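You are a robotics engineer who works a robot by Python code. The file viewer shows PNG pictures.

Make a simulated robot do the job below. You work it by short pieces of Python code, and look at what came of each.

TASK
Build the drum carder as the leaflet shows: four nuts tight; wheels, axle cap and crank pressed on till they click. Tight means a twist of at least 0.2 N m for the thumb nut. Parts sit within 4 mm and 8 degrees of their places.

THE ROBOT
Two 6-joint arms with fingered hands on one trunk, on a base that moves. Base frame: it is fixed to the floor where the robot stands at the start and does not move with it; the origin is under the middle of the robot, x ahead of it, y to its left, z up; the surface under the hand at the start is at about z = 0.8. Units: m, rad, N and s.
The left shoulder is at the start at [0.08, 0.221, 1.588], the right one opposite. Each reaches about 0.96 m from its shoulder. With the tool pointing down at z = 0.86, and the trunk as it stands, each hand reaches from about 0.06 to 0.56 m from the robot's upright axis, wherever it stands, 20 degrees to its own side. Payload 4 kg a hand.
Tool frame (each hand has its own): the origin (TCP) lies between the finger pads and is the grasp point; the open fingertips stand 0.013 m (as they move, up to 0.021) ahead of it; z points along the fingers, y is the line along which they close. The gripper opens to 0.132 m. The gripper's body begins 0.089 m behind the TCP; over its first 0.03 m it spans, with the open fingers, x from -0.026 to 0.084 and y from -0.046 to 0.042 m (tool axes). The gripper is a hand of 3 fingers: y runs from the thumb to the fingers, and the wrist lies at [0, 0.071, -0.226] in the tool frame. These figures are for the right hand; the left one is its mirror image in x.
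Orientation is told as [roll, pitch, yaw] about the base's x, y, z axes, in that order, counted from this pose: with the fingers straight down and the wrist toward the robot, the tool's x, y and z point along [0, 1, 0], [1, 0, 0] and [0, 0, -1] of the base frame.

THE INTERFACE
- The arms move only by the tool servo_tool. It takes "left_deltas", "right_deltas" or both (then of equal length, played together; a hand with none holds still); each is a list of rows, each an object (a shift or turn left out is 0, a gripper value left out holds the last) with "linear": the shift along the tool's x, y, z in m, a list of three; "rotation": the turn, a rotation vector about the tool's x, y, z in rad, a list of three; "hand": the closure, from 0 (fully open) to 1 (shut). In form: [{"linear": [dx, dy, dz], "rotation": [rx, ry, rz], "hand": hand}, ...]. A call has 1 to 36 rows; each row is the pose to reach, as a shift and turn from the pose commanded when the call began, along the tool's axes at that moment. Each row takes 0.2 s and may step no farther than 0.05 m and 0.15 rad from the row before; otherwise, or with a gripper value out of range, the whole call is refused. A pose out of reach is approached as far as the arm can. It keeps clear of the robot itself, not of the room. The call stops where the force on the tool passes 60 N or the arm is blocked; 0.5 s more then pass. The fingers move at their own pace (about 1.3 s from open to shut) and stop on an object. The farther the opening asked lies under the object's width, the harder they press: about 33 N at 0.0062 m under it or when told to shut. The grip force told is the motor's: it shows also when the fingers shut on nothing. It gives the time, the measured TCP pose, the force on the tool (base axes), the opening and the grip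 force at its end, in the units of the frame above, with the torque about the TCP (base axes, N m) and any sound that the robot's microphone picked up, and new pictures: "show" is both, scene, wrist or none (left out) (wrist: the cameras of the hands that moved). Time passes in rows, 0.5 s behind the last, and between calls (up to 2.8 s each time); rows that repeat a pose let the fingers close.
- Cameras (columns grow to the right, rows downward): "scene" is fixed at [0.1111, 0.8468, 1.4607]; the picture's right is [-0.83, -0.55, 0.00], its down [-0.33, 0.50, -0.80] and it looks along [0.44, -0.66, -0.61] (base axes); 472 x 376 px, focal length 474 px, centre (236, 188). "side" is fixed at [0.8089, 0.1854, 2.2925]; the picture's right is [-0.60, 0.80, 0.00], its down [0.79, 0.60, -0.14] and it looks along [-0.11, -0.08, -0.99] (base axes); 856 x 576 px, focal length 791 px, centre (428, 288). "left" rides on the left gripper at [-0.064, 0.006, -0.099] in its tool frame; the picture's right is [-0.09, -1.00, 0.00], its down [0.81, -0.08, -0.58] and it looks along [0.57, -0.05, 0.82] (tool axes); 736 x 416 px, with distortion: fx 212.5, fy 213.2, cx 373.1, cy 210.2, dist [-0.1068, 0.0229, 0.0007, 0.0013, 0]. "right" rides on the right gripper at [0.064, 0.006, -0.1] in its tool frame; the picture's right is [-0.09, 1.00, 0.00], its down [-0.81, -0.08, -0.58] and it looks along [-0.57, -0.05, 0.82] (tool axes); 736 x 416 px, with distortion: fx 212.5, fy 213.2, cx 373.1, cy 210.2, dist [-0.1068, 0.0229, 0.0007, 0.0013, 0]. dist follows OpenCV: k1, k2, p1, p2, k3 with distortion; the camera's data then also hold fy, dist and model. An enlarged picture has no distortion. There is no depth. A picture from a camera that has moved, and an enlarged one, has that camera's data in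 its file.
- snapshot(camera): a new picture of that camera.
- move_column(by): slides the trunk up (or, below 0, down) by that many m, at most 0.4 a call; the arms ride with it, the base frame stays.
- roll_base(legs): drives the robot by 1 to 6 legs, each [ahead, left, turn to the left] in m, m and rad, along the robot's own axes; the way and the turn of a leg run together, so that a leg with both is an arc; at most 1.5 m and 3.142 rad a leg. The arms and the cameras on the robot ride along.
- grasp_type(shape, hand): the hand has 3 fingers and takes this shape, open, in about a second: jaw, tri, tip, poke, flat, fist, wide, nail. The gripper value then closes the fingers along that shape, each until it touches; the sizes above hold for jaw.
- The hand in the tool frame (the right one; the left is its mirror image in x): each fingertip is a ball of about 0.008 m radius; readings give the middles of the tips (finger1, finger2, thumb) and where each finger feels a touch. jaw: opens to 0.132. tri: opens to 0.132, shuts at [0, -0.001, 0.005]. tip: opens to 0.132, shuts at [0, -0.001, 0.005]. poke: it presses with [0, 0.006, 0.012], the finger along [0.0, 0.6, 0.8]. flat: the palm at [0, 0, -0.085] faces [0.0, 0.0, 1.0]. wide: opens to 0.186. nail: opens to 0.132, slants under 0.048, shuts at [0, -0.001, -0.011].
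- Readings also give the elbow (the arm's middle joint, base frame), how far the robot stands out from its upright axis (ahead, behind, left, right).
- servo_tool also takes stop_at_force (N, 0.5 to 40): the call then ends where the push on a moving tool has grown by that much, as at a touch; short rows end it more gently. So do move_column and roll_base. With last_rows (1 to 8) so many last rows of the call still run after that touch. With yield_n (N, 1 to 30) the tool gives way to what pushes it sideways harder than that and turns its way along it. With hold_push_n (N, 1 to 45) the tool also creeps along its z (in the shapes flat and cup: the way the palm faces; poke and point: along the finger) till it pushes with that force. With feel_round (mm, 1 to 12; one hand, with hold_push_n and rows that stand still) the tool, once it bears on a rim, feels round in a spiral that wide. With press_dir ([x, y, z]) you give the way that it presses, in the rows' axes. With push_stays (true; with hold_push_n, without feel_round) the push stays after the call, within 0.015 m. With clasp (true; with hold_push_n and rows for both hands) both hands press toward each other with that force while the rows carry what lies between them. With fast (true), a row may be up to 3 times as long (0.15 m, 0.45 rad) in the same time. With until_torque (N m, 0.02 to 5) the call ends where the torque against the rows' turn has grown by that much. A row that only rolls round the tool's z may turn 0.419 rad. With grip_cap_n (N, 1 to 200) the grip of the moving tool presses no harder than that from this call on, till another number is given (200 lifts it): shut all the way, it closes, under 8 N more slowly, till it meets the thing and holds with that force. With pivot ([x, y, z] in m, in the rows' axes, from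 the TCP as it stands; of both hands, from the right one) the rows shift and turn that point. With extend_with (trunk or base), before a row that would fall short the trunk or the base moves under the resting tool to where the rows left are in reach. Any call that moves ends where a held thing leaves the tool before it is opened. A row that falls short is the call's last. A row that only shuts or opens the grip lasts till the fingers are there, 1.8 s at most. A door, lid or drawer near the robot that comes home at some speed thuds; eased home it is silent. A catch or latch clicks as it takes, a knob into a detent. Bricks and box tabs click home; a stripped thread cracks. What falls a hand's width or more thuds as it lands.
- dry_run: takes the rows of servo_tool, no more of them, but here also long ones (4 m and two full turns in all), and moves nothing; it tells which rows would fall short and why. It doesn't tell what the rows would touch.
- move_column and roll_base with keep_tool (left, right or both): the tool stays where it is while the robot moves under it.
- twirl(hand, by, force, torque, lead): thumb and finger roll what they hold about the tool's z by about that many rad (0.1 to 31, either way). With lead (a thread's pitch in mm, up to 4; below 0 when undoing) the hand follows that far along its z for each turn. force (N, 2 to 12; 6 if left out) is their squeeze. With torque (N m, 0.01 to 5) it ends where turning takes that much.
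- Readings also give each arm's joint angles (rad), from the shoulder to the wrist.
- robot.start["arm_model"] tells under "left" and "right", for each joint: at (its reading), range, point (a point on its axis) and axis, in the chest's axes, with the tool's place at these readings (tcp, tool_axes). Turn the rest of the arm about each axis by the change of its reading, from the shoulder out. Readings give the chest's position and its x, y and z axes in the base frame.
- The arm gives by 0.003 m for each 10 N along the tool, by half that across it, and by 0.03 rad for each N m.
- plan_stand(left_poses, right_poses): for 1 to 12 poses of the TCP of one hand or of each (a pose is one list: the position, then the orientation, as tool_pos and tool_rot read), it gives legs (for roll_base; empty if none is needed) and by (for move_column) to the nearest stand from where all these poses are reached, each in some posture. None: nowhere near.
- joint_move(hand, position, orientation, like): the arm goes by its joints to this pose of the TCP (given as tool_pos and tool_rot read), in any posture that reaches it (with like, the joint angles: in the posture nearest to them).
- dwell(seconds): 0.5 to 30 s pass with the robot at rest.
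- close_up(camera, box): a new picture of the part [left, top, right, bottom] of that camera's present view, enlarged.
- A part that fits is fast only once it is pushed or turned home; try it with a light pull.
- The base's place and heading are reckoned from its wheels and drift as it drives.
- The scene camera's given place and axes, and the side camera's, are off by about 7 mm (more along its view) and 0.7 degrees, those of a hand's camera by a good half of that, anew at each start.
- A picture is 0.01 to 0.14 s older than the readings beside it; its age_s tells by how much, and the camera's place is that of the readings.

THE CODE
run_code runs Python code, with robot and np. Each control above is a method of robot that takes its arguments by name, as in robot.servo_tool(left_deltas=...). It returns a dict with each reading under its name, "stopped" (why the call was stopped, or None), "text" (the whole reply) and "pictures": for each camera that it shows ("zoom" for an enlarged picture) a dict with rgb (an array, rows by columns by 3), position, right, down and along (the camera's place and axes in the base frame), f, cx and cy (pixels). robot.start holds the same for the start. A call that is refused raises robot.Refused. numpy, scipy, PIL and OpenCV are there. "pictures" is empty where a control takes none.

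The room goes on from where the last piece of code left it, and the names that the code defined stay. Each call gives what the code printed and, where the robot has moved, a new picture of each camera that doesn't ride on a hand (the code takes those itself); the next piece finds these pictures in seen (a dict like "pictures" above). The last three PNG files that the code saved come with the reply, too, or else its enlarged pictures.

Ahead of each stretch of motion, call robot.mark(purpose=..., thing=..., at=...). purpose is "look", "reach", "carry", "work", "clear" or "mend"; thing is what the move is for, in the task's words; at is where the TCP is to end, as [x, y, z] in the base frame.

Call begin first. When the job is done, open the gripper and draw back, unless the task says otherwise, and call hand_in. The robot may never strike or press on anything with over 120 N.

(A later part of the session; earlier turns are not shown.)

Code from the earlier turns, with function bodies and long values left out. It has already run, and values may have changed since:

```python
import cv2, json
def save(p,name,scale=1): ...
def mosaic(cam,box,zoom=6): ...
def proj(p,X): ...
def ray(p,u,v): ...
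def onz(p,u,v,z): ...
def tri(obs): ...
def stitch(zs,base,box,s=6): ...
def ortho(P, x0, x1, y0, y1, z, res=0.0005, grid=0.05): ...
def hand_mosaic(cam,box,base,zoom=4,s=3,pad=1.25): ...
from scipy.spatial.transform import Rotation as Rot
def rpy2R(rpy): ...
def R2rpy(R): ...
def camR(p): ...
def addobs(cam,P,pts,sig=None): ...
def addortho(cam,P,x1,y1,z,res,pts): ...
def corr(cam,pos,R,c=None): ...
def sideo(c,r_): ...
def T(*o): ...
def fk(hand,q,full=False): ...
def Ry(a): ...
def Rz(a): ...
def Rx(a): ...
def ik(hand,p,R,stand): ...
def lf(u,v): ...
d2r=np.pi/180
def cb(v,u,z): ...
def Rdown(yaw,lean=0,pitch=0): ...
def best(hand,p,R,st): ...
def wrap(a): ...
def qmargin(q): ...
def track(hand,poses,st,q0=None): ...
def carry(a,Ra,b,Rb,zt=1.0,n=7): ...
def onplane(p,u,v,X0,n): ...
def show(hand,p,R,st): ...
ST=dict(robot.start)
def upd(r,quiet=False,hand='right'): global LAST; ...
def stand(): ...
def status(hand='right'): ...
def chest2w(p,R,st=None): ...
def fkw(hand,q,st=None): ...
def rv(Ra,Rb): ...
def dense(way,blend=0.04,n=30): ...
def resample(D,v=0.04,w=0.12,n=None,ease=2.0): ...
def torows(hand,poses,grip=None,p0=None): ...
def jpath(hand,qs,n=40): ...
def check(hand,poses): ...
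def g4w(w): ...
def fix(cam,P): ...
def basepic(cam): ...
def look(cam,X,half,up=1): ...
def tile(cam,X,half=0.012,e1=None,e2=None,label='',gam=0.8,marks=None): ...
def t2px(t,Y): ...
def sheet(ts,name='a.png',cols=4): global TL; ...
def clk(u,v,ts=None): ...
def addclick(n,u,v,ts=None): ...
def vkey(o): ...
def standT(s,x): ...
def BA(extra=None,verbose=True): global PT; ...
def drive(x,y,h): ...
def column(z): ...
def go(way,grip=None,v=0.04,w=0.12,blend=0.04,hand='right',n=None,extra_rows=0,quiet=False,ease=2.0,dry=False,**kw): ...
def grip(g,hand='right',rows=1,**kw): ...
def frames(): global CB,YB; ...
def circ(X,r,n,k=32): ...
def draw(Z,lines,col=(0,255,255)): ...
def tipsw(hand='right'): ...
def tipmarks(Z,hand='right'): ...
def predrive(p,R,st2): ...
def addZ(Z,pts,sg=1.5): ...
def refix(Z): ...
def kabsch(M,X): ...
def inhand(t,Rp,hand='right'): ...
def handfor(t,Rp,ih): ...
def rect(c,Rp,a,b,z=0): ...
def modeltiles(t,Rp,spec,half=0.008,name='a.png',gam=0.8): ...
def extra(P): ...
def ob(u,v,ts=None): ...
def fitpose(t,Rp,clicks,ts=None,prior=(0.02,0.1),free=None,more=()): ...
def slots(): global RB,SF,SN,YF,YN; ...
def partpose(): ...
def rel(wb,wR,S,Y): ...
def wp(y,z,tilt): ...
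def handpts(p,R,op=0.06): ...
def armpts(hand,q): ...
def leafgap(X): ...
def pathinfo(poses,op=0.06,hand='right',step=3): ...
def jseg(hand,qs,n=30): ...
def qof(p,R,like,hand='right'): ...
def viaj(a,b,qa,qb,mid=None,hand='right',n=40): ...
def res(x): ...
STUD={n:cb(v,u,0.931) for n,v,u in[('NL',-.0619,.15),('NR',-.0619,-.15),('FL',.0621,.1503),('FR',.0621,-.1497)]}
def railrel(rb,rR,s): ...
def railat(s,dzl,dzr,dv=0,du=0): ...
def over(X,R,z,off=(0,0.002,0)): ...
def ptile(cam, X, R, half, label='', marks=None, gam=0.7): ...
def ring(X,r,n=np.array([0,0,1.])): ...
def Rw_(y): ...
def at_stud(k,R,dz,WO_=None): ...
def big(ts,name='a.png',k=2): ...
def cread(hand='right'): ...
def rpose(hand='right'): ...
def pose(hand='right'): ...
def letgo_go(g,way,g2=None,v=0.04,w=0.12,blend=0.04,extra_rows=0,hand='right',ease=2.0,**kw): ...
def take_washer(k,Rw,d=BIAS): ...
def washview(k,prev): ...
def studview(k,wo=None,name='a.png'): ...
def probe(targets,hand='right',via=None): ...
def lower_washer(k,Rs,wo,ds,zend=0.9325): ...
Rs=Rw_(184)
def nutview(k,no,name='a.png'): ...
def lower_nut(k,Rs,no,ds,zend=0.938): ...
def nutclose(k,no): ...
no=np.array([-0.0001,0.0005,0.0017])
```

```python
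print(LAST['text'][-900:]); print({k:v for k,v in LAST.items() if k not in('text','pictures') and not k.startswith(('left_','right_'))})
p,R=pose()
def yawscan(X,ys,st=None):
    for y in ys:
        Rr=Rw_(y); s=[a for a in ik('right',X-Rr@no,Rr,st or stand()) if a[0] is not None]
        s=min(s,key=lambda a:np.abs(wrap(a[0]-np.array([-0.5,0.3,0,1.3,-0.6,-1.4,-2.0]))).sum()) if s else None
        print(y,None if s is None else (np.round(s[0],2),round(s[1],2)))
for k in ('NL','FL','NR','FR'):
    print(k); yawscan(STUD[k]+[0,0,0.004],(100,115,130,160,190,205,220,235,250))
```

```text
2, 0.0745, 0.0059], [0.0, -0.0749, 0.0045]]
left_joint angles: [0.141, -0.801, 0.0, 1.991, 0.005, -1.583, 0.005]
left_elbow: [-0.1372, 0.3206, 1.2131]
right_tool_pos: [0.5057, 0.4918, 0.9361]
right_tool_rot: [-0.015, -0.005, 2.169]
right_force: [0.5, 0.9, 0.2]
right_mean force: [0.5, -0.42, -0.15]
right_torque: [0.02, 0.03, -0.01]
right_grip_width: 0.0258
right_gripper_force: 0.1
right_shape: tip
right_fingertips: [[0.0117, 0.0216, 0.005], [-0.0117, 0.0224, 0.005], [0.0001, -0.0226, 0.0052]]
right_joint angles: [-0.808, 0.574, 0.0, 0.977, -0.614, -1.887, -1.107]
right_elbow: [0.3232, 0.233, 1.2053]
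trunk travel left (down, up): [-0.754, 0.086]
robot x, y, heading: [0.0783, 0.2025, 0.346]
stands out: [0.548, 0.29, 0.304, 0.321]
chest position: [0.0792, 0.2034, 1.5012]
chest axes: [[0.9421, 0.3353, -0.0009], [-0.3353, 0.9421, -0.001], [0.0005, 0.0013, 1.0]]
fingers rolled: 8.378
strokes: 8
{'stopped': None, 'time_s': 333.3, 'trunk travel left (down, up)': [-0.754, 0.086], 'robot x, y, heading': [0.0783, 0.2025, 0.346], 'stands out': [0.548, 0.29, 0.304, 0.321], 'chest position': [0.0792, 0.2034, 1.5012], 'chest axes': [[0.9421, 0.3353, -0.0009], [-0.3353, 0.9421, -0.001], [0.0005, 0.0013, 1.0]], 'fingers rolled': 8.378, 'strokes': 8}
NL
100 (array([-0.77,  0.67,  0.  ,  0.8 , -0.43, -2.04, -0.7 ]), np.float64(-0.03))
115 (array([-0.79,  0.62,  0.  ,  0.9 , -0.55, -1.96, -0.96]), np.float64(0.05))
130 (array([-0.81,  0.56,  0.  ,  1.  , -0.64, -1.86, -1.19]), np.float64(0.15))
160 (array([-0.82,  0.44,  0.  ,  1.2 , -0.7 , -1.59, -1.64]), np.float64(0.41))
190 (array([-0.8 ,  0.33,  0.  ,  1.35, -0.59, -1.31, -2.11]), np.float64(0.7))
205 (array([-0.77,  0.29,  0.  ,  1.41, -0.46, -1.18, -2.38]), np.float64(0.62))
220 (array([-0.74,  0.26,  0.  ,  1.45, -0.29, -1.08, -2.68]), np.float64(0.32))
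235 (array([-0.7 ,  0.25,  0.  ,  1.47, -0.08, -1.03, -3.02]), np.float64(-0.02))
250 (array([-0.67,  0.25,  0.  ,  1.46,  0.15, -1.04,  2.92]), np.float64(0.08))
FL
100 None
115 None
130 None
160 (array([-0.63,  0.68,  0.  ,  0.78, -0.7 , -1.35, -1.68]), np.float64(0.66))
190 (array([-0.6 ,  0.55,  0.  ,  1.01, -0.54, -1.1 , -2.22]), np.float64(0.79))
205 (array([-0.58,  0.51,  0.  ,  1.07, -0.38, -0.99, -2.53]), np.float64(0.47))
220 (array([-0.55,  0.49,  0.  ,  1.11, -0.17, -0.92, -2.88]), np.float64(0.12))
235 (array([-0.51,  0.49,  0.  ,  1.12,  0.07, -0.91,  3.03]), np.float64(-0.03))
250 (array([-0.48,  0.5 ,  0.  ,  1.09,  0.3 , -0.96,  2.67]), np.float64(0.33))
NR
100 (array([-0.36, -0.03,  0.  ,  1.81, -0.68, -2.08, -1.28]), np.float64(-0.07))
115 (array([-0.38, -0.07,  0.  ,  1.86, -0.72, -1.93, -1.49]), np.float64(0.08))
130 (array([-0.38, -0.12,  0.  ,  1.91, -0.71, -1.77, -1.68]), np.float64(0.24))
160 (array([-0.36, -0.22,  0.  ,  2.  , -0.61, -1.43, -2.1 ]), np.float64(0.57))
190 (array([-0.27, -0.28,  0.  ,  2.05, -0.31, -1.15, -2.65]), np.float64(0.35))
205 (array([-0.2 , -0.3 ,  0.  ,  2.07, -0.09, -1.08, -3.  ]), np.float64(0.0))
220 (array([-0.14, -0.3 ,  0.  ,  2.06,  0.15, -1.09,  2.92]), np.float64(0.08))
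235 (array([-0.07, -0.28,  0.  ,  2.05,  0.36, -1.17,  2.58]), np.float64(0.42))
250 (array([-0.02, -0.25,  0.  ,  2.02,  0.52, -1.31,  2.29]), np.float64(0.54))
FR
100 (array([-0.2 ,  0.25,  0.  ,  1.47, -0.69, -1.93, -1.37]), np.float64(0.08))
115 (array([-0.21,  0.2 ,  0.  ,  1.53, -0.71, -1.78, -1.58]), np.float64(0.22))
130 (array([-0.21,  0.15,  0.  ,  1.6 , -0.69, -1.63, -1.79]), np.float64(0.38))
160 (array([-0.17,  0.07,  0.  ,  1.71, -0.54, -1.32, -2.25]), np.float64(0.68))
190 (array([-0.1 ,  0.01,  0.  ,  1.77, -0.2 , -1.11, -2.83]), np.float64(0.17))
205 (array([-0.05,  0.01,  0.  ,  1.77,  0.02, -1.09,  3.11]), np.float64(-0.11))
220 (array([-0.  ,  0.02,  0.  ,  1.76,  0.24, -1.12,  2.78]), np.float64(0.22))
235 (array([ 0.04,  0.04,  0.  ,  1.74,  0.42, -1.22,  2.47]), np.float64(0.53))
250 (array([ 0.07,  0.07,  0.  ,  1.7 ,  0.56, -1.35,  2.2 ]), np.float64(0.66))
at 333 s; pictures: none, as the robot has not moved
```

```python
def ranges(hand,X,st,q0=None,mg=0.08):
    # follow the elbow-down wrist branch with q6<0 over all yaws
    out=[]
    for y in range(-180,180,5):
        Rr=Rw_(y); s=[a for a in ik(hand,X-Rr@no,Rr,st) if a[0] is not None and a[0][5]<0 and abs(a[0][4])<1.5]
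        s=max(s,key=lambda a:a[1]) if s else None
        out.append('#' if s is not None and s[1]>mg else ('+' if s is not None and s[1]>0.02 else '.'))
    return ''.join(out)
s0=stand()
print(' '*16+''.join('%-6d'%y for y in range(-180,180,30)))
for hand,ks in(('right',('NL','FL','NR','FR')),('left',('NL','FL'))):
    for k in ks:
        for cz in(1.45,1.501,1.545,1.585):
            print('%-5s %s %.3f '%(hand,k,cz),ranges(hand,STUD[k]+[0,0,0.002],(s0[0],s0[1],s0[2],cz)))
for k in('nutA','nutB','nutC'):
    for cz in(1.501,1.545,1.585):
        print('%-3s %s %.3f '%('R',k,cz),ranges('right',PT[k],(s0[0],s0[1],s0[2],cz)))
```

```text
-180  -150  -120  -90   -60   -30   0     30    60    90    120   150   
right NL 1.450  ##########+...+##################++...........................++########
right NL 1.501  ###########...#######################++...................++############
right NL 1.545  ###########...##############################.........###################
right NL 1.585  ###########...######################.........................###########
right FL 1.450  #########...+#####################.........................#############
right FL 1.501  #########...##################.................................#########
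right FL 1.545  #########+..##############.........................................#####
right FL 1.585  #########+..#########...................................................
right NR 1.450  #####...+###############+...................................++##########
right NR 1.501  #####...##################+...............................++############
right NR 1.545  #####...####################+...........................++##############
right NR 1.585  #####+..######################+.......................+#################
right FR 1.450  ###+...#################+.................................+#############
right FR 1.501  ###+...###################+............................++###############
right FR 1.545  ###+...#####################++.......................+##################
right FR 1.585  ####..+########################+++...............++#####################
left  NL 1.450  +...################+..................................+################
left  NL 1.501  +..+##################++.............................+##################
left  NL 1.545  +..+#####################+........................++####################
left  NL 1.585  #..+#######################++..................++#######################
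left  FL 1.450  ...+###################++..........................++###################
left  FL 1.501  +..+#######################+++................+++#######################
left  FL 1.545  +..+##########################................##########################
left  FL 1.585  +..#####################............................####################
R   nutA 1.501  #..+#######################......................#######################
R   nutA 1.545  #..#################....................................################
R   nutA 1.585  #..###########................................................##########
R   nutB 1.501  ####################+...................++#######################+..####
R   nutB 1.545  ########################++++......++++############################..####
R   nutB 1.585  ##################################################################..####
R   nutC 1.501  #######################+......................+#######################..
R   nutC 1.545  ##########################+++............+++##########################..
R   nutC 1.585  ######################################################################..
at 333 s; pictures: none, as the robot has not moved
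```

```python
p,R=pose()
ts=[]
for x,lab in((0.021,'f1 +x face'),(0.009,'thumb +x face')):
    c=np.array([x,0.04 if x>0.02 else -0.04,-0.012])
    t=tile('right',p+R@c,0.035,e1=R[:,1],e2=R[:,2],label=lab,gam=0.6); ts.append(t)
    im=t['im']
    for k in range(-3,4):
        for j in range(-3,4): cv2.circle(im,(int(150+k*0.01/0.035*150),int(150+j*0.01/0.035*150)),1,(255,0,0),-1)
big(ts); print(ST['right_fingertips'])
save(basepic('right')['rgb'],'b.png')
```

```text
[[0.0117, 0.0216, 0.005], [-0.0117, 0.0224, 0.005], [0.0001, -0.0226, 0.0052]]
at 333 s; pictures: a.png, b.png
```

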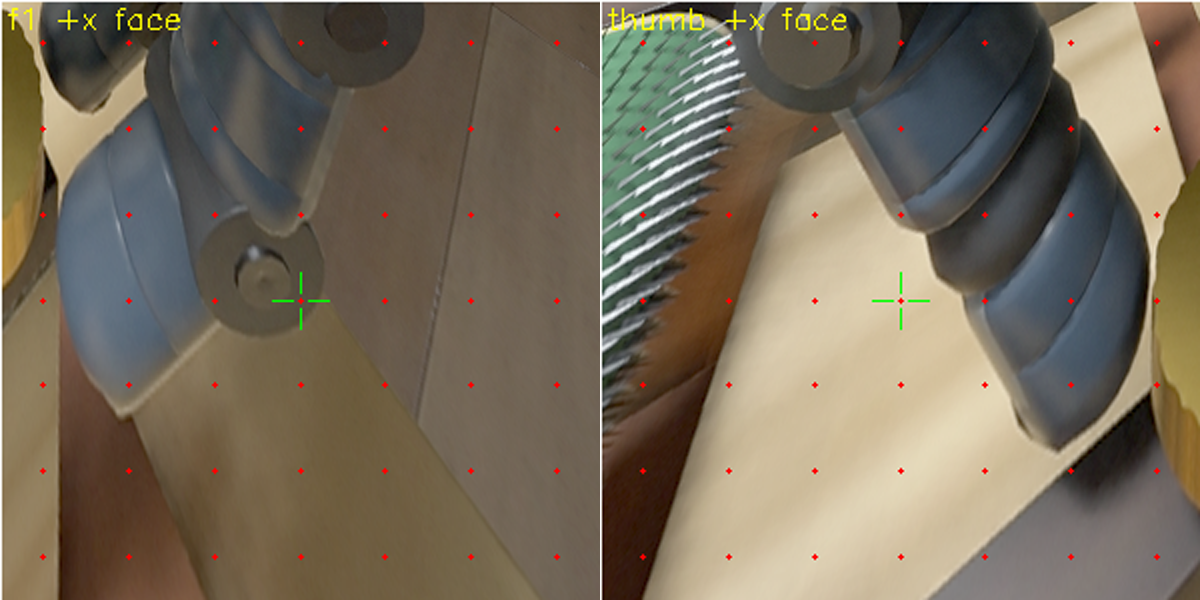

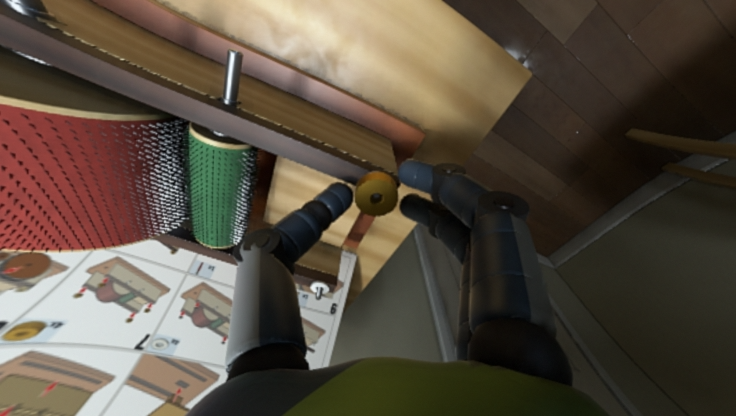

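```python
def ease_(n,e=1.5):
    tt=np.arange(n)+.5; vel=np.minimum(1,np.minimum(tt,n-tt)/e); return np.cumsum(vel)/vel.sum()
def stroke(AX,yhi,ylo,z,cap=8,ut=0.25,wf=0.145,wb=0.145,gopen=0.027,opened=False,dz=0.0,no_=np.array([-0.0002,0.0006,0]),hand='right',dry=False):
    p,R=pose(hand); y0=R2rpy(R)[2]/d2r; y0=y0 if y0>0 else y0+360
    def at(y,zz): 
        Rr=Rw_(y); q=np.array([AX[0],AX[1],0])-Rr@no_; q[2]=zz; return q,Rr
    go_=g4w(gopen); poses=[]; gs=[]
    if abs(yhi-y0)>1.5:
        if not opened: poses.append((p,R)); gs.append(go_)
        n=int(np.ceil(abs(yhi-y0)*d2r/wb+1.2))
        e=p-at(y0,z)[0]; eR=rv(Rw_(y0),R)
        for s in ease_(n,1.2):
            q,Rr=at(y0+(yhi-y0)*s,z); poses.append((q+e*(1-s),Rr@Rot.from_rotvec(eR*(1-s)).as_matrix())); gs.append(go_)
        poses.append(poses[-1]); gs.append(go_)
        poses.append(poses[-1]); gs.append(1.0)
        e=np.zeros(3); eR=np.zeros(3); ys=yhi
    else:
        e=p-at(y0,z)[0]; eR=rv(Rw_(y0),R); ys=y0
        if opened: poses.append((p,R)); gs.append(1.0)
    n=int(np.ceil(abs(ys-ylo)*d2r/wf+1.2))
    for s in ease_(n,1.2):
        q,Rr=at(ys+(ylo-ys)*s,z-dz*s); poses.append((q+e*(1-s),Rr@Rot.from_rotvec(eR*(1-s)).as_matrix())); gs.append(1.0)
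    rows=torows(hand,poses,gs)
    d=robot.dry_run(**{hand+'_deltas':rows})['text'].split('\n')[0]
    if dry or not d.startswith('every row'):
        print(len(rows),d); 
        if dry: return
        raise RuntimeError('dry')
    t0=ST['time_s']
    r=upd(robot.servo_tool(**{hand+'_deltas':rows},grip_cap_n=cap,until_torque=ut),True,hand)
    p,R=pose(hand)
    print('stroke %d rows %.1fs'%(len(rows),ST['time_s']-t0),'pos',np.round(p,4),'rpy',np.round(R2rpy(R)/d2r,1),'F',ST[hand+'_force'],'T',ST[hand+'_torque'],'w',ST[hand+'_grip_width'],'gf',ST[hand+'_gripper_force'],'|',r['stopped'],[l for l in r['text'].split('\n') if 'heard' in l])
    return r
AX=np.array([0.4997,0.5006])
r=stroke(AX,222,124,0.9348,opened=True)
print(r['text'][-700:])
no=np.array([-0.0002,0.0006,0.0]); nutclose('NL',no)
```

```text
stroke 28 rows 7.1s pos [0.4993 0.4994 0.9349] rpy [1.000e-01 0.000e+00 1.239e+02] F [-1.0, -3.1, -0.1] T [-0.04, 0.02, 0.09] w 0.0178 gf 8.4 | None []
09]
right_grip_width: 0.0178
right_gripper_force: 8.4
right_shape: tip
right_fingertips: [[0.0121, 0.0173, 0.0048], [-0.0122, 0.0173, 0.0059], [0.0003, -0.0165, 0.0038]]
right_touch: [[0.0079, 0.0129, 0.0047], [-0.0079, 0.0119, 0.0046], [-0.0002, -0.0106, 0.0042]]
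right_joint angles: [-0.803, 0.592, 0.0, 0.942, -0.611, -1.894, -1.096]
right_elbow: [0.3289, 0.2373, 1.2089]
right joints allow a turn about the tool's z of: [0.349, -1.92]
trunk travel left (down, up): [-0.754, 0.086]
robot x, y, heading: [0.0783, 0.2025, 0.346]
stands out: [0.551, 0.29, 0.303, 0.321]
chest position: [0.079, 0.2029, 1.5011]
chest axes: [[0.9421, 0.3353, -0.0007], [-0.3353, 0.9421, -0.0007], [0.0005, 0.0009, 1.0]]
at 340 s; pictures: scene, side, a.png
```

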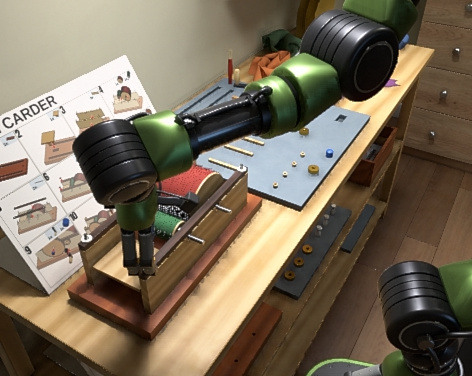

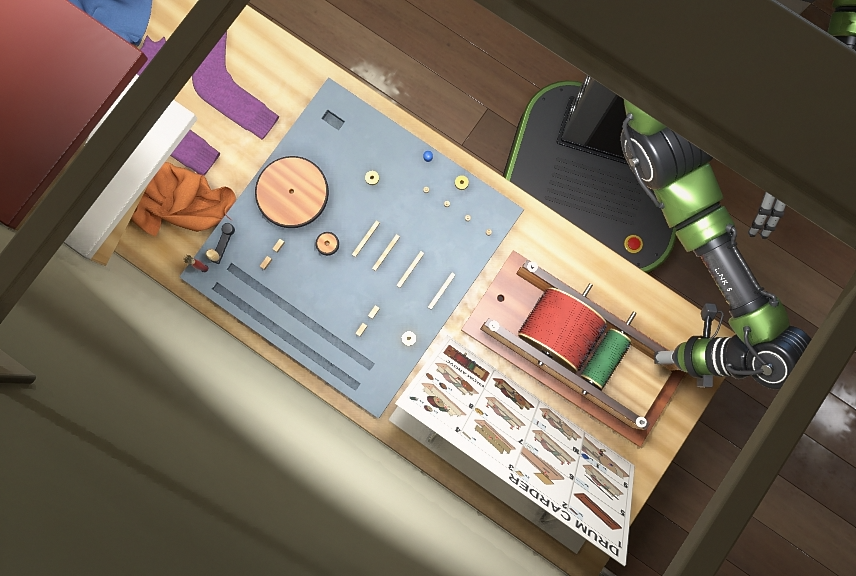

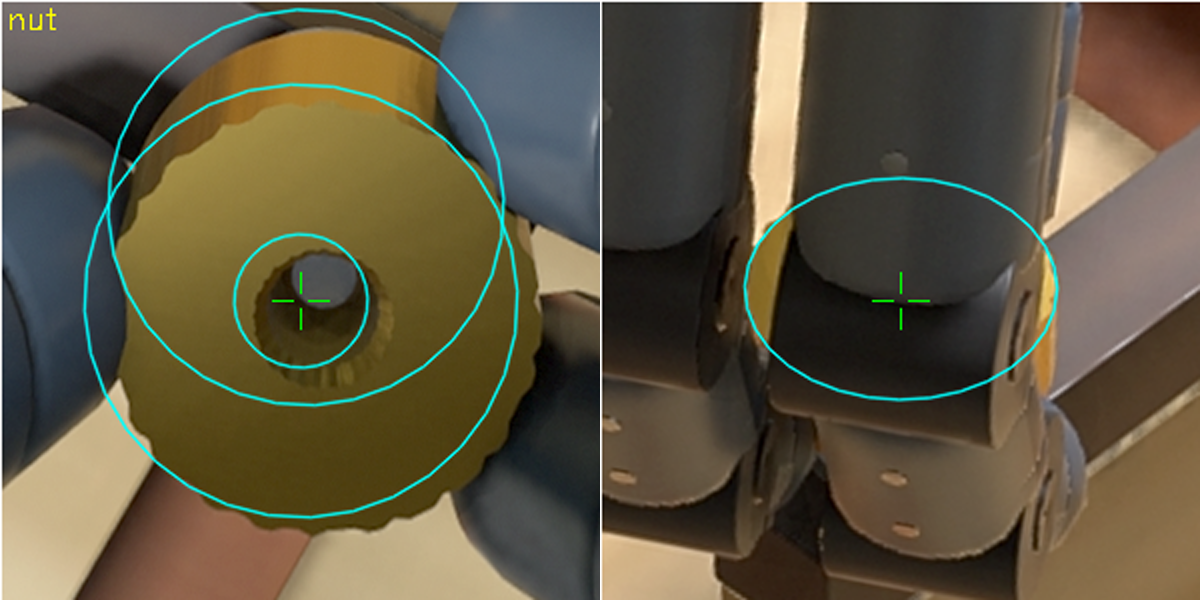

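```python
AX=np.array([0.4996,0.5008]); WB=0.3
def strokes(nmax,AX,yhi,ylo,z,**kw):
    global WB
    for i in range(nmax):
        try: r=stroke(AX,yhi,ylo,z,wb=WB,**kw)
        except robot.Refused as e:
            print('refused',e); 
            if WB<0.15: raise
            WB=0.145; r=stroke(AX,yhi,ylo,z,wb=WB,**kw)
        if r['stopped'] or ST['right_torque'][2]>0.15 or 'heard' in r['text']: break
    return r
r=strokes(4,AX,224,122,0.9345)
nutclose('NL',no)
```

```text
stroke 25 rows 7.3s pos [0.5014 0.4997 0.934 ] rpy [-0.000e+00 -1.000e-01  1.219e+02] F [-1.1, -3.4, 1.0] T [-0.01, 0.0, 0.0] w 0.0181 gf 7.4 | None []
stroke 25 rows 6.8s pos [0.5011 0.5009 0.9352] rpy [ -0.2   0.  122.2] F [1.1, -3.7, 0.1] T [-0.01, -0.02, 0.03] w 0.0189 gf 7.7 | None []
stroke 25 rows 6.8s pos [0.4987 0.5019 0.9348] rpy [ 0.000e+00 -1.000e-01  1.219e+02] F [1.1, 1.3, 0.0] T [0.03, -0.02, 0.03] w 0.0183 gf 7.6 | None []
stroke 25 rows 6.8s pos [0.4981 0.5002 0.9336] rpy [  0.2  -0.4 121.9] F [-0.8, 0.2, 0.3] T [0.01, 0.01, 0.02] w 0.0168 gf 8.1 | None []
at 368 s; pictures: scene, side, a.png
```

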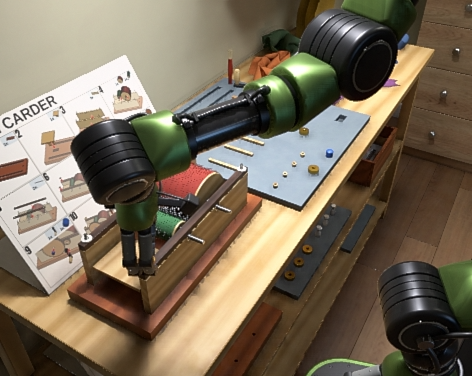

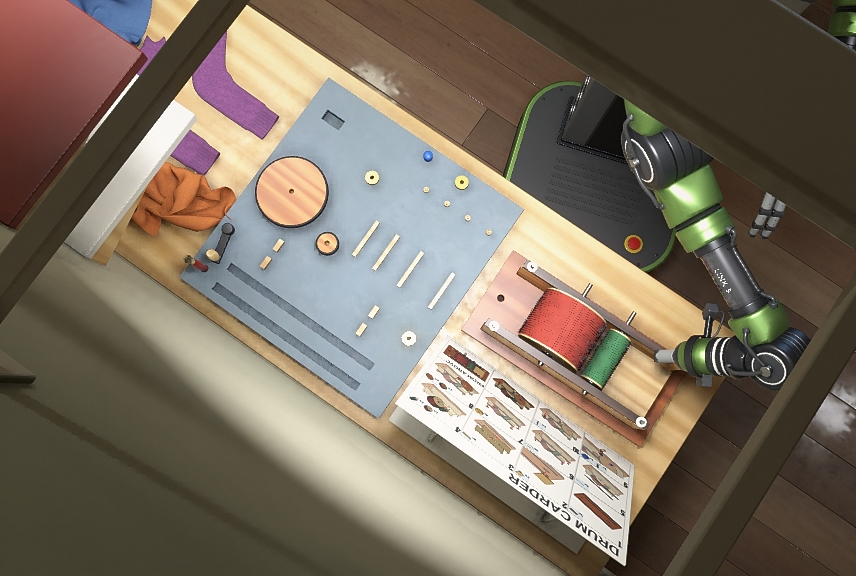

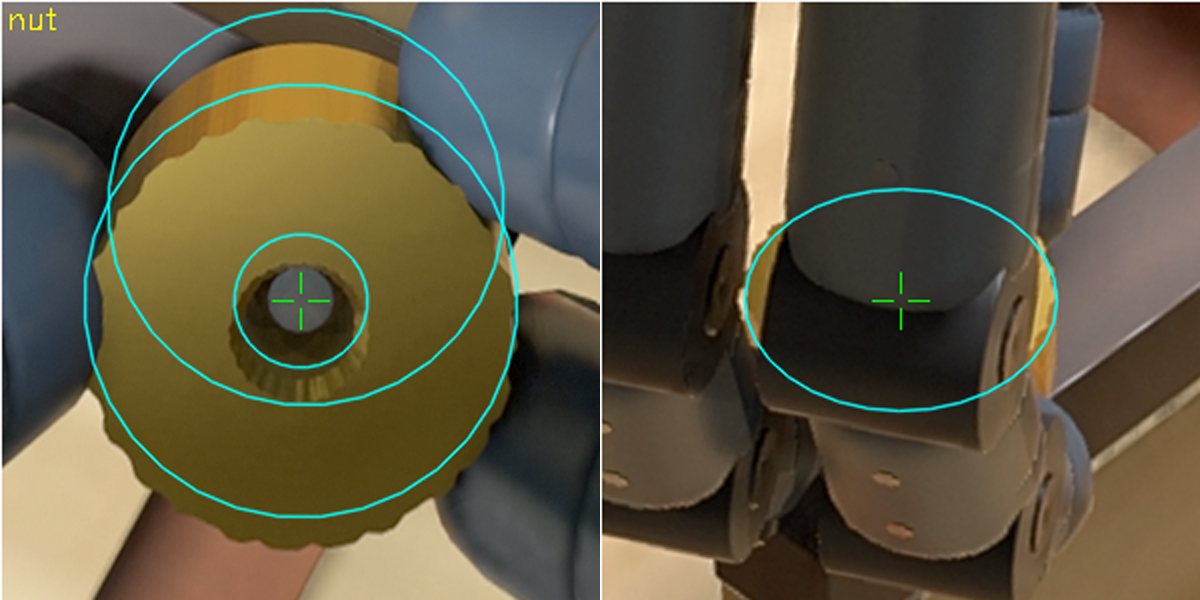

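```python
def stroke(AX,yhi,ylo,z,cap=8,ut=0.25,wf=0.2,wb=0.3,gopen=0.027,opened=False,dz=0.0,gain=0.3,no_=np.array([-0.0002,0.0006,0]),hand='right',dry=False,quiet=False):
    p,R=pose(hand); y0=R2rpy(R)[2]/d2r; y0=y0 if y0>0 else y0+360
    def at(y,zz): 
        Rr=Rw_(y); q=np.array([AX[0],AX[1],0])-Rr@no_; q[2]=zz; return q,Rr
    go_=g4w(gopen); poses=[]; gs=[]
    e=p-at(y0,z)[0]; eR=rv(Rw_(y0),R)
    def mk(y,zz,k):
        q,Rr=at(y,zz); return q+e*k,Rot.from_rotvec(Rw_(y0)@eR*k).as_matrix()@Rr
    if abs(yhi-y0)>1.5:
        if not opened: poses.append((p,R)); gs.append(go_)
        n=int(np.ceil(abs(yhi-y0)*d2r/wb+1.0))
        for s in ease_(n,1.0): poses.append(mk(y0+(yhi-y0)*s,z,1-gain*s)); gs.append(go_)
        poses.append(poses[-1]); gs.append(go_)
        poses.append(poses[-1]); gs.append(1.0)
        ys=yhi; k=1-gain
    else:
        ys=y0; k=1
        if opened: poses.append((p,R)); gs.append(1.0)
    n=int(np.ceil(abs(ys-ylo)*d2r/wf+1.0))
    for s in ease_(n,1.0): poses.append(mk(ys+(ylo-ys)*s,z-dz*s,k)); gs.append(1.0)
    rows=torows(hand,poses,gs)
    d=robot.dry_run(**{hand+'_deltas':rows})['text'].split('\n')[0]
    if dry or not d.startswith('every row'):
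        print(len(rows),d); 
        if dry: return
        raise RuntimeError('dry')
    t0=ST['time_s']
    r=upd(robot.servo_tool(**{hand+'_deltas':rows},grip_cap_n=cap,until_torque=ut),True,hand)
    p,R=pose(hand)
    print('stroke %d rows %.1fs'%(len(rows),ST['time_s']-t0),'pos',np.round(p,4),'rpy',np.round(R2rpy(R)/d2r,1).tolist(),'F',ST[hand+'_force'],'T',ST[hand+'_torque'],'w',ST[hand+'_grip_width'],'gf',ST[hand+'_gripper_force'],'|',r['stopped'],[l for l in r['text'].split('\n') if 'heard' in l])
    return r
AX=np.array([0.4994,0.5010])
r=strokes(5,AX,224,122,0.9342,ut=0.2)
nutclose('NL',no)
```

```text
stroke 20 rows 6.2s pos [0.4986 0.5003 0.9338] rpy [0.2, -0.3, 122.2] F [0.5, 0.7, -0.6] T [0.06, 0.01, 0.05] w 0.0177 gf 8.2 | None []
stroke 20 rows 5.8s pos [0.4999 0.4983 0.9356] rpy [0.1, -0.3, 122.0] F [-1.6, 0.3, 0.1] T [0.03, -0.02, 0.06] w 0.0181 gf 7.8 | None []
stroke 20 rows 6.3s pos [0.4998 0.4997 0.9334] rpy [0.0, -0.1, 122.0] F [-0.5, -0.6, 0.4] T [0.01, 0.01, 0.04] w 0.0182 gf 8.1 | None []
stroke 20 rows 5.8s pos [0.4996 0.4997 0.9343] rpy [0.0, -0.0, 122.0] F [1.3, -1.7, -1.0] T [0.0, 0.0, 0.0] w 0.0173 gf 8.3 | None []
stroke 20 rows 5.8s pos [0.5    0.4997 0.934 ] rpy [-0.2, 0.3, 122.2] F [1.2, -2.7, 0.7] T [0.04, -0.01, 0.08] w 0.0182 gf 7.5 | None []
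at 398 s; pictures: scene, side, a.png
```

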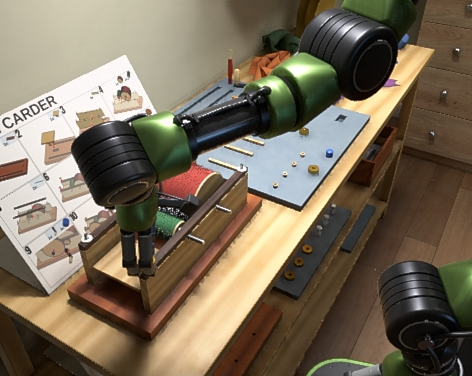

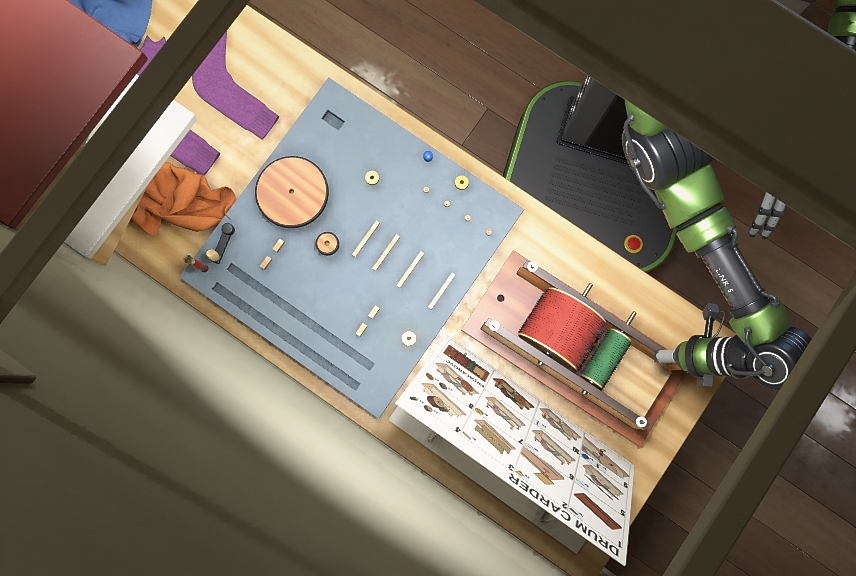

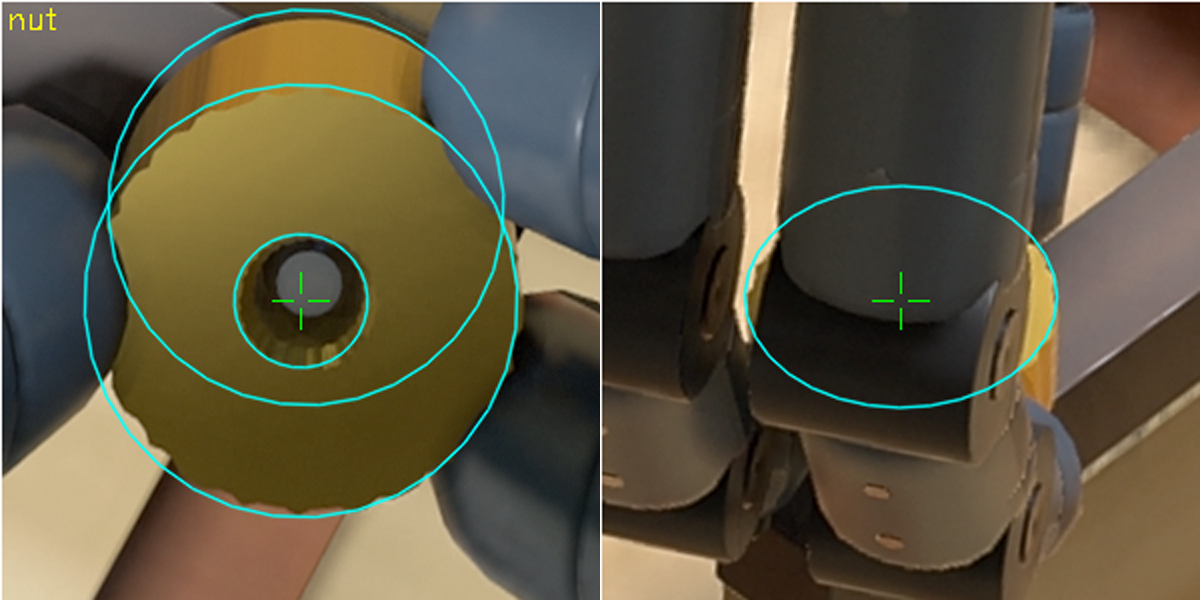

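```python
r=strokes(3,AX,224,122,0.9336,ut=0.18)
nutclose('NL',no)
```

```text
stroke 20 rows 6.2s pos [0.4988 0.4998 0.9337] rpy [0.3, 0.3, 121.8] F [-1.4, -2.5, -0.4] T [-0.01, 0.06, 0.1] w 0.0185 gf 7.5 | None []
stroke 20 rows 5.8s pos [0.4995 0.5011 0.9335] rpy [0.2, 0.0, 122.2] F [1.5, -0.4, 0.4] T [0.04, 0.03, 0.13] w 0.0191 gf 7.9 | None []
stroke 20 rows 5.8s pos [0.4997 0.5004 0.9353] rpy [0.0, 0.2, 121.9] F [0.2, -1.9, 0.0] T [-0.02, 0.0, 0.12] w 0.018 gf 8.7 | None []
at 416 s; pictures: scene, side, a.png
```

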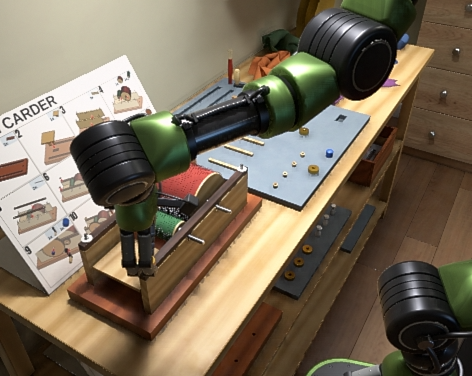

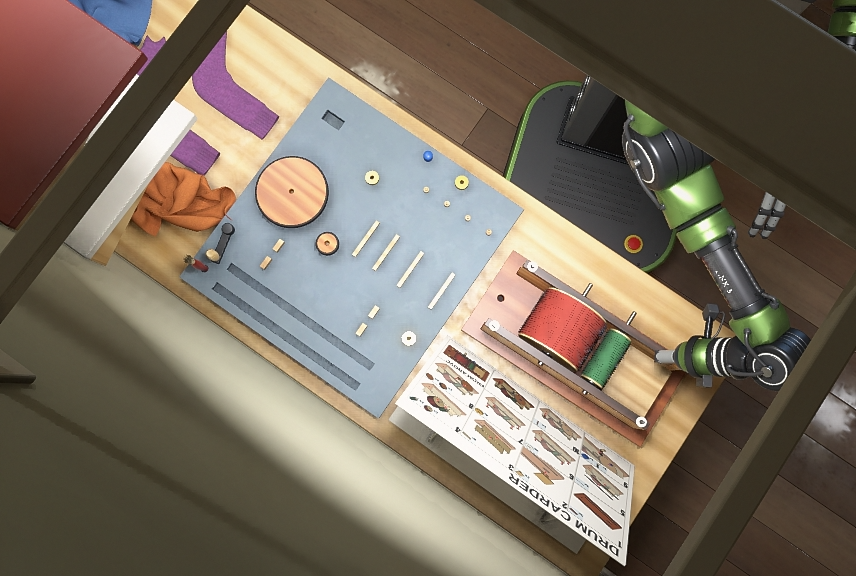

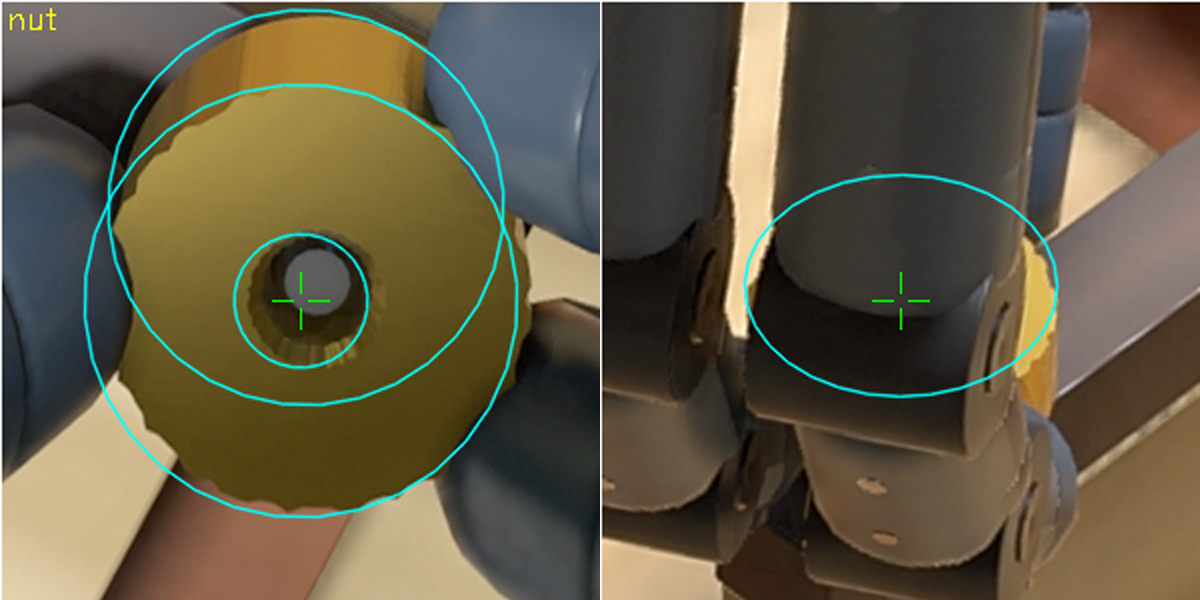

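```python
r=stroke(AX,175,122,0.9338,cap=30,ut=0.28,wf=0.05,wb=0.3)
print(r['text'][-500:])
nutclose('NL',no)
```

```text
stroke 28 rows 8.3s pos [0.4989 0.4992 0.9317] rpy [0.1, -0.2, 121.9] F [-0.8, -6.0, 0.2] T [0.0, -0.02, 0.18] w 0.0177 gf 29.9 | None []
9, 0.0042], [-0.0095, 0.0127, 0.0047], [-0.0014, -0.0115, 0.0029]]
right_joint angles: [-0.801, 0.597, 0.0, 0.93, -0.595, -1.904, -1.061]
right_elbow: [0.3276, 0.2387, 1.213]
right joints allow a turn about the tool's z of: [0.349, -1.92]
trunk travel left (down, up): [-0.754, 0.086]
robot x, y, heading: [0.0783, 0.2025, 0.346]
stands out: [0.551, 0.29, 0.302, 0.322]
chest position: [0.0784, 0.202, 1.5011]
chest axes: [[0.9421, 0.3352, -0.0006], [-0.3352, 0.9421, -0.0003], [0.0004, 0.0004, 1.0]]
at 424 s; pictures: scene, side, a.png
```

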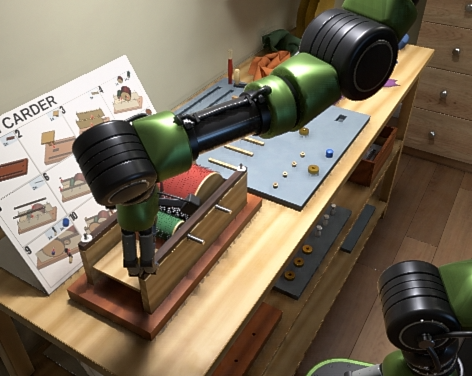

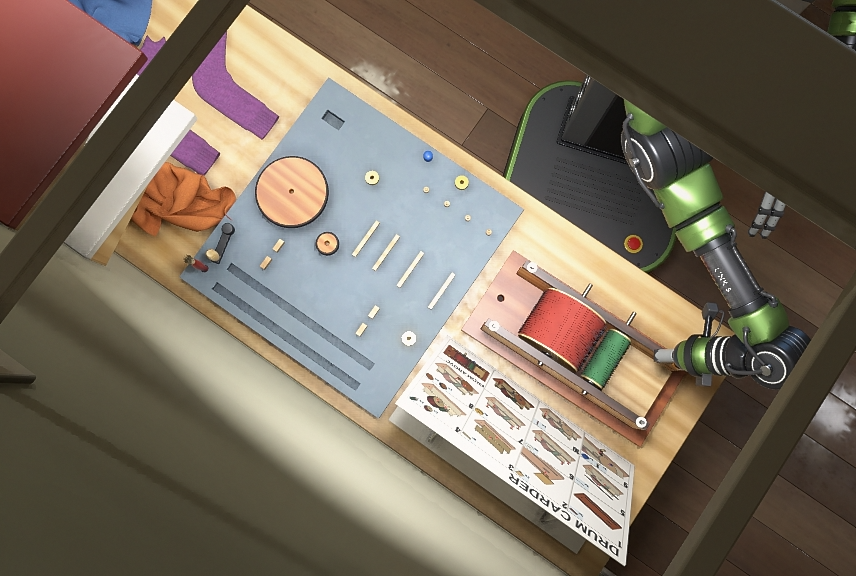

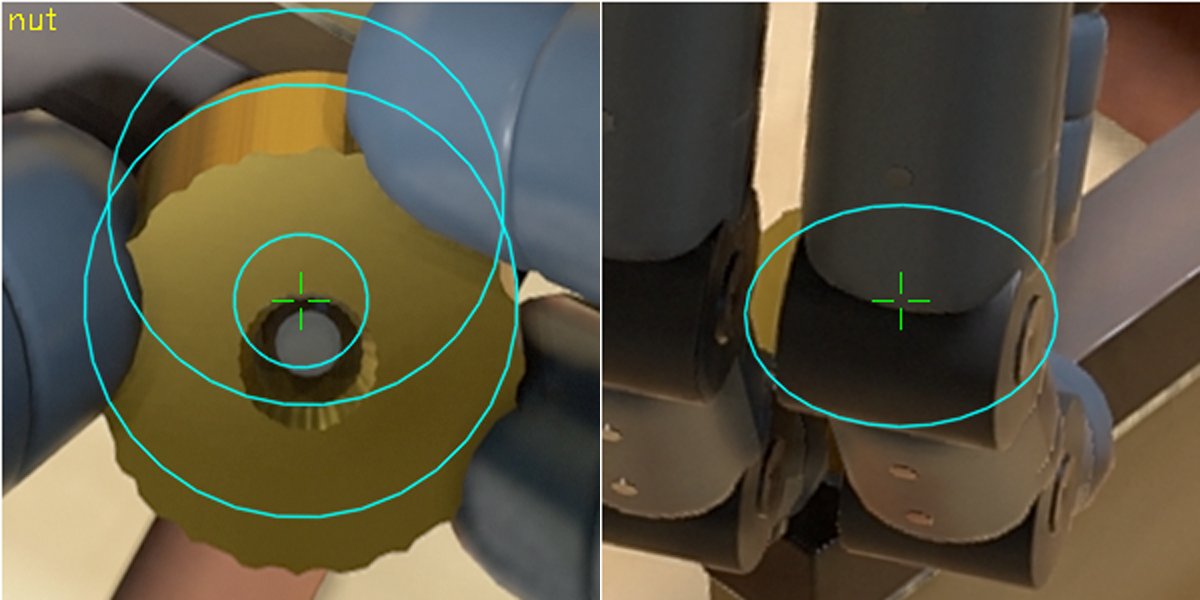

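```python
def back(AX,yhi,z,gopen=0.027,wb=0.3,gain=1.0,no_=np.array([-0.0002,0.0006,0]),hand='right',corr=None):
    p,R=pose(hand); y0=R2rpy(R)[2]/d2r; y0=y0 if y0>0 else y0+360
    def at(y,zz): 
        Rr=Rw_(y); q=np.array([AX[0],AX[1],0])-Rr@no_; q[2]=zz; return q,Rr
    e=p-at(y0,z)[0]; eR=rv(Rw_(y0),R)
    def mk(y,zz,k):
        q,Rr=at(y,zz); return q+e*k,Rot.from_rotvec(Rw_(y0)@eR*k).as_matrix()@Rr
    n=int(np.ceil(abs(yhi-y0)*d2r/wb+1.0))
    poses=[(p,R)]+[mk(y0+(yhi-y0)*s,z,1-gain*s) for s in ease_(n,1.0)]
    return upd(robot.servo_tool(**{hand+'_deltas':torows(hand,poses,g4w(gopen))}),False,hand)
back(AX,184,0.9335)
nutclose('NL',no)
ts=[tile(c,PT[k],0.01,label=c+k) for c in('side','scene') for k in('bFL','bNL','bNR','hole')]
sheet(ts,'b.png');
```

```text
t 428.2 stopped None | pos [0.5002 0.5013 0.9353] rpy [ 6.0000e-02  3.3000e-01 -1.7617e+02] F [0.0, -2.6, 1.5] T [-0.04, 0.0, -0.01] w 0.0246 gf 0.0 q [-0.813, 0.363, 0.0, 1.311, -0.632, -1.356, -2.002]
   > right_touch: [[0.0078, 0.0109, 0.004], -, [-0.0005, -0.0134, 0.0026]]
   > right joints allow a turn about the tool's z of: [1.396, -0.873]
at 428 s; pictures: scene, side, a.png, b.png
```

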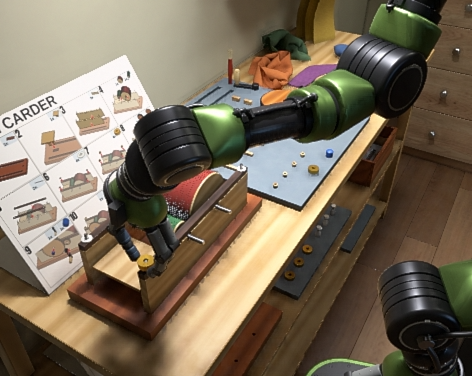

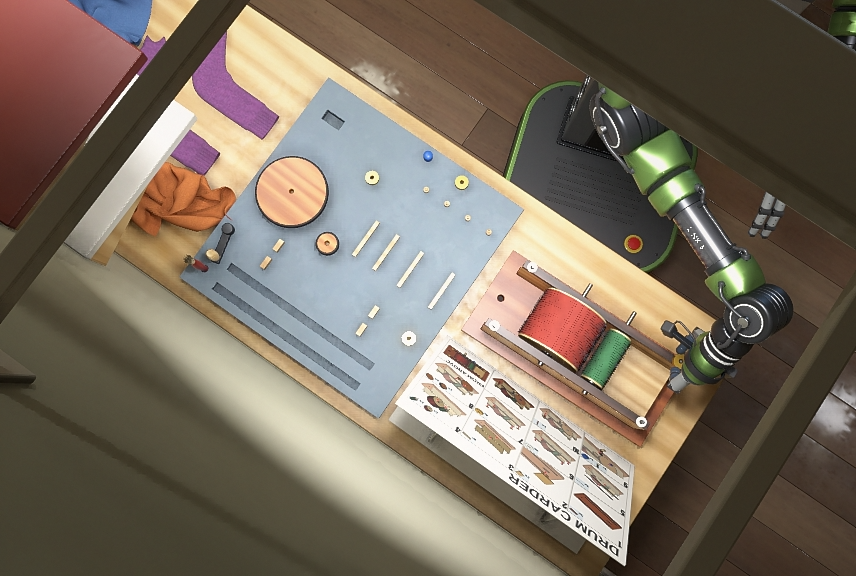

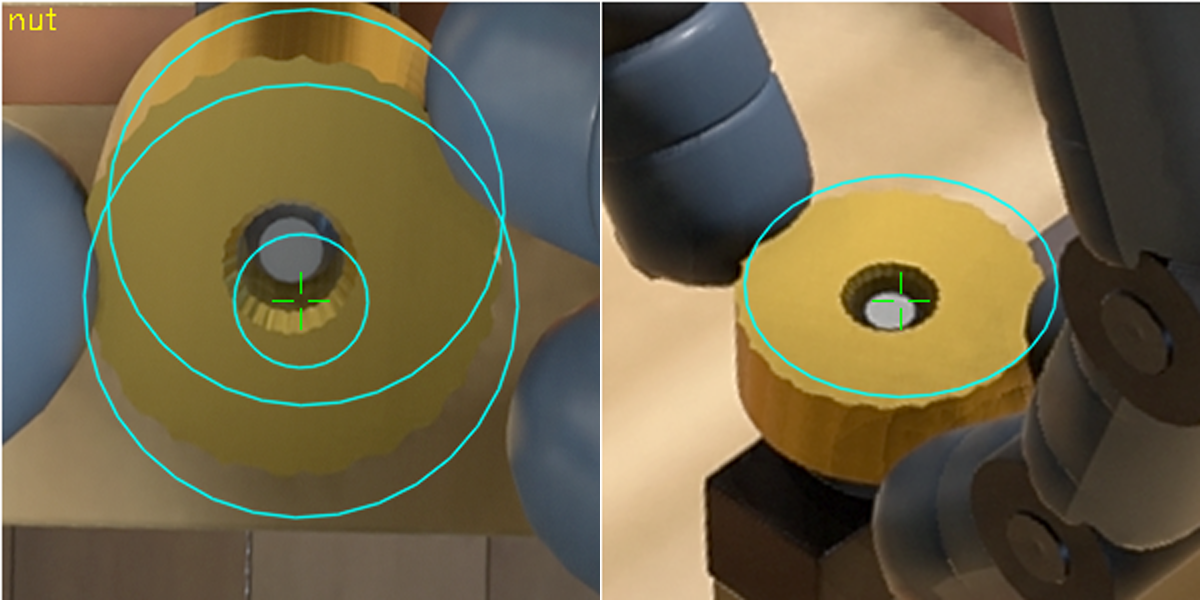

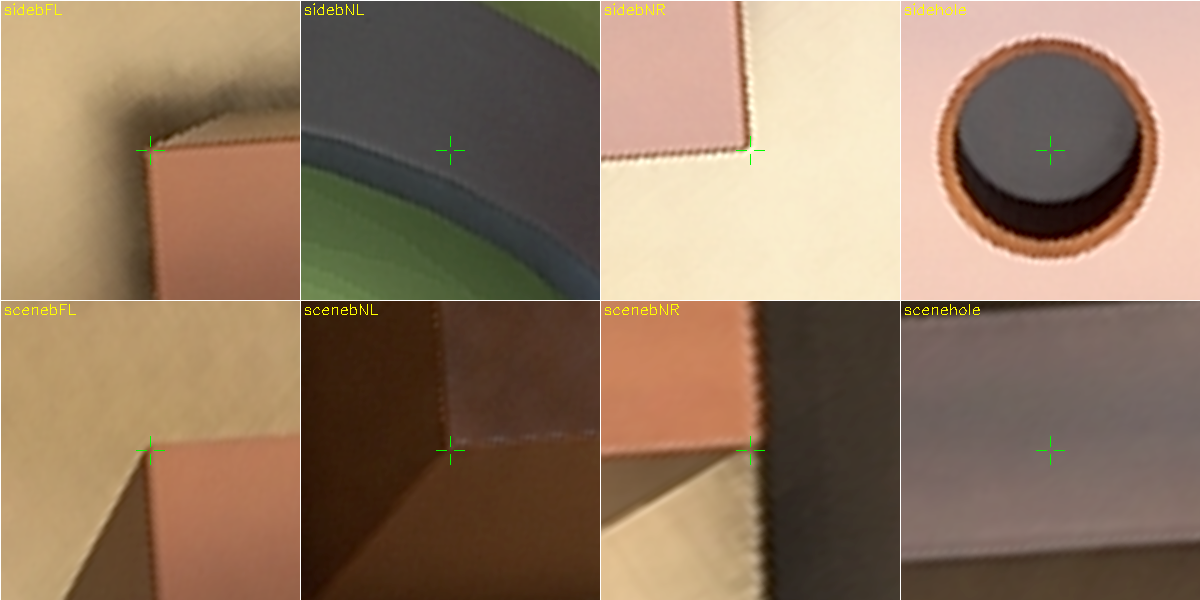

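```python
print(ST['right_fingertips'])
def tighten(ut=0.27,step=0.04,n=24,piv=(0.0003,0.0003,0)):
    r=upd(robot.servo_tool(right_deltas=[{'rotation':[0,0,step*(i+1)]} for i in range(n)],until_torque=ut,pivot=list(piv)))
    print(ST['right_fingertips']); return r
upd(robot.servo_tool(right_deltas=[{'linear':[0.0006,-0.0004,0.001],'hand':1.0}]*2,grip_cap_n=200))
print(ST['right_fingertips'])
p,R=pose(); X=p+R@no; tA=ptile('right',X,R,0.018,'before')
tighten()
p,R=pose(); X=p+R@no; tB=ptile('right',X,R,0.018,'after'); big([tA,tB])
```

```text
[[0.012, 0.0167, 0.0035], [-0.0117, 0.022, 0.0058], [0.001, -0.0217, 0.004]]
t 429.3 stopped None | pos [0.5005 0.5026 0.9332] rpy [ 4.0000e-02  1.5000e-01 -1.7619e+02] F [-1.0, 1.9, -0.1] T [-0.01, 0.07, -0.02] w 0.0188 gf 22.9 q [-0.812, 0.365, 0.0, 1.304, -0.632, -1.351, -2.0]
   > right_touch: [[0.0096, 0.012, 0.0046], [-0.0072, 0.0101, 0.0051], [0.0007, -0.012, 0.0035]]
   > right joints allow a turn about the tool's z of: [1.396, -0.873]
[[0.0126, 0.0173, 0.0051], [-0.0117, 0.0144, 0.005], [0.0003, -0.0174, 0.0025]]
t 438.3 stopped None | pos [0.5039 0.5044 0.9342] rpy [ -0.32  -0.15 128.93] F [5.3, 6.7, 0.1] T [-0.01, 0.02, 0.13] w 0.0176 gf 32.8 q [-0.808, 0.579, 0.0, 0.965, -0.635, -1.845, -1.164]
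   > right_touch: [[0.0113, 0.0156, 0.0044], -, [0.004, -0.008, 0.0021]]
   > right joints allow a turn about the tool's z of: [0.349, -1.745]
[[0.0124, 0.0198, 0.0043], [-0.0123, -0.0047, -0.0032], [0.0005, -0.0129, 0.0017]]
at 438 s; pictures: scene, side, a.png
```

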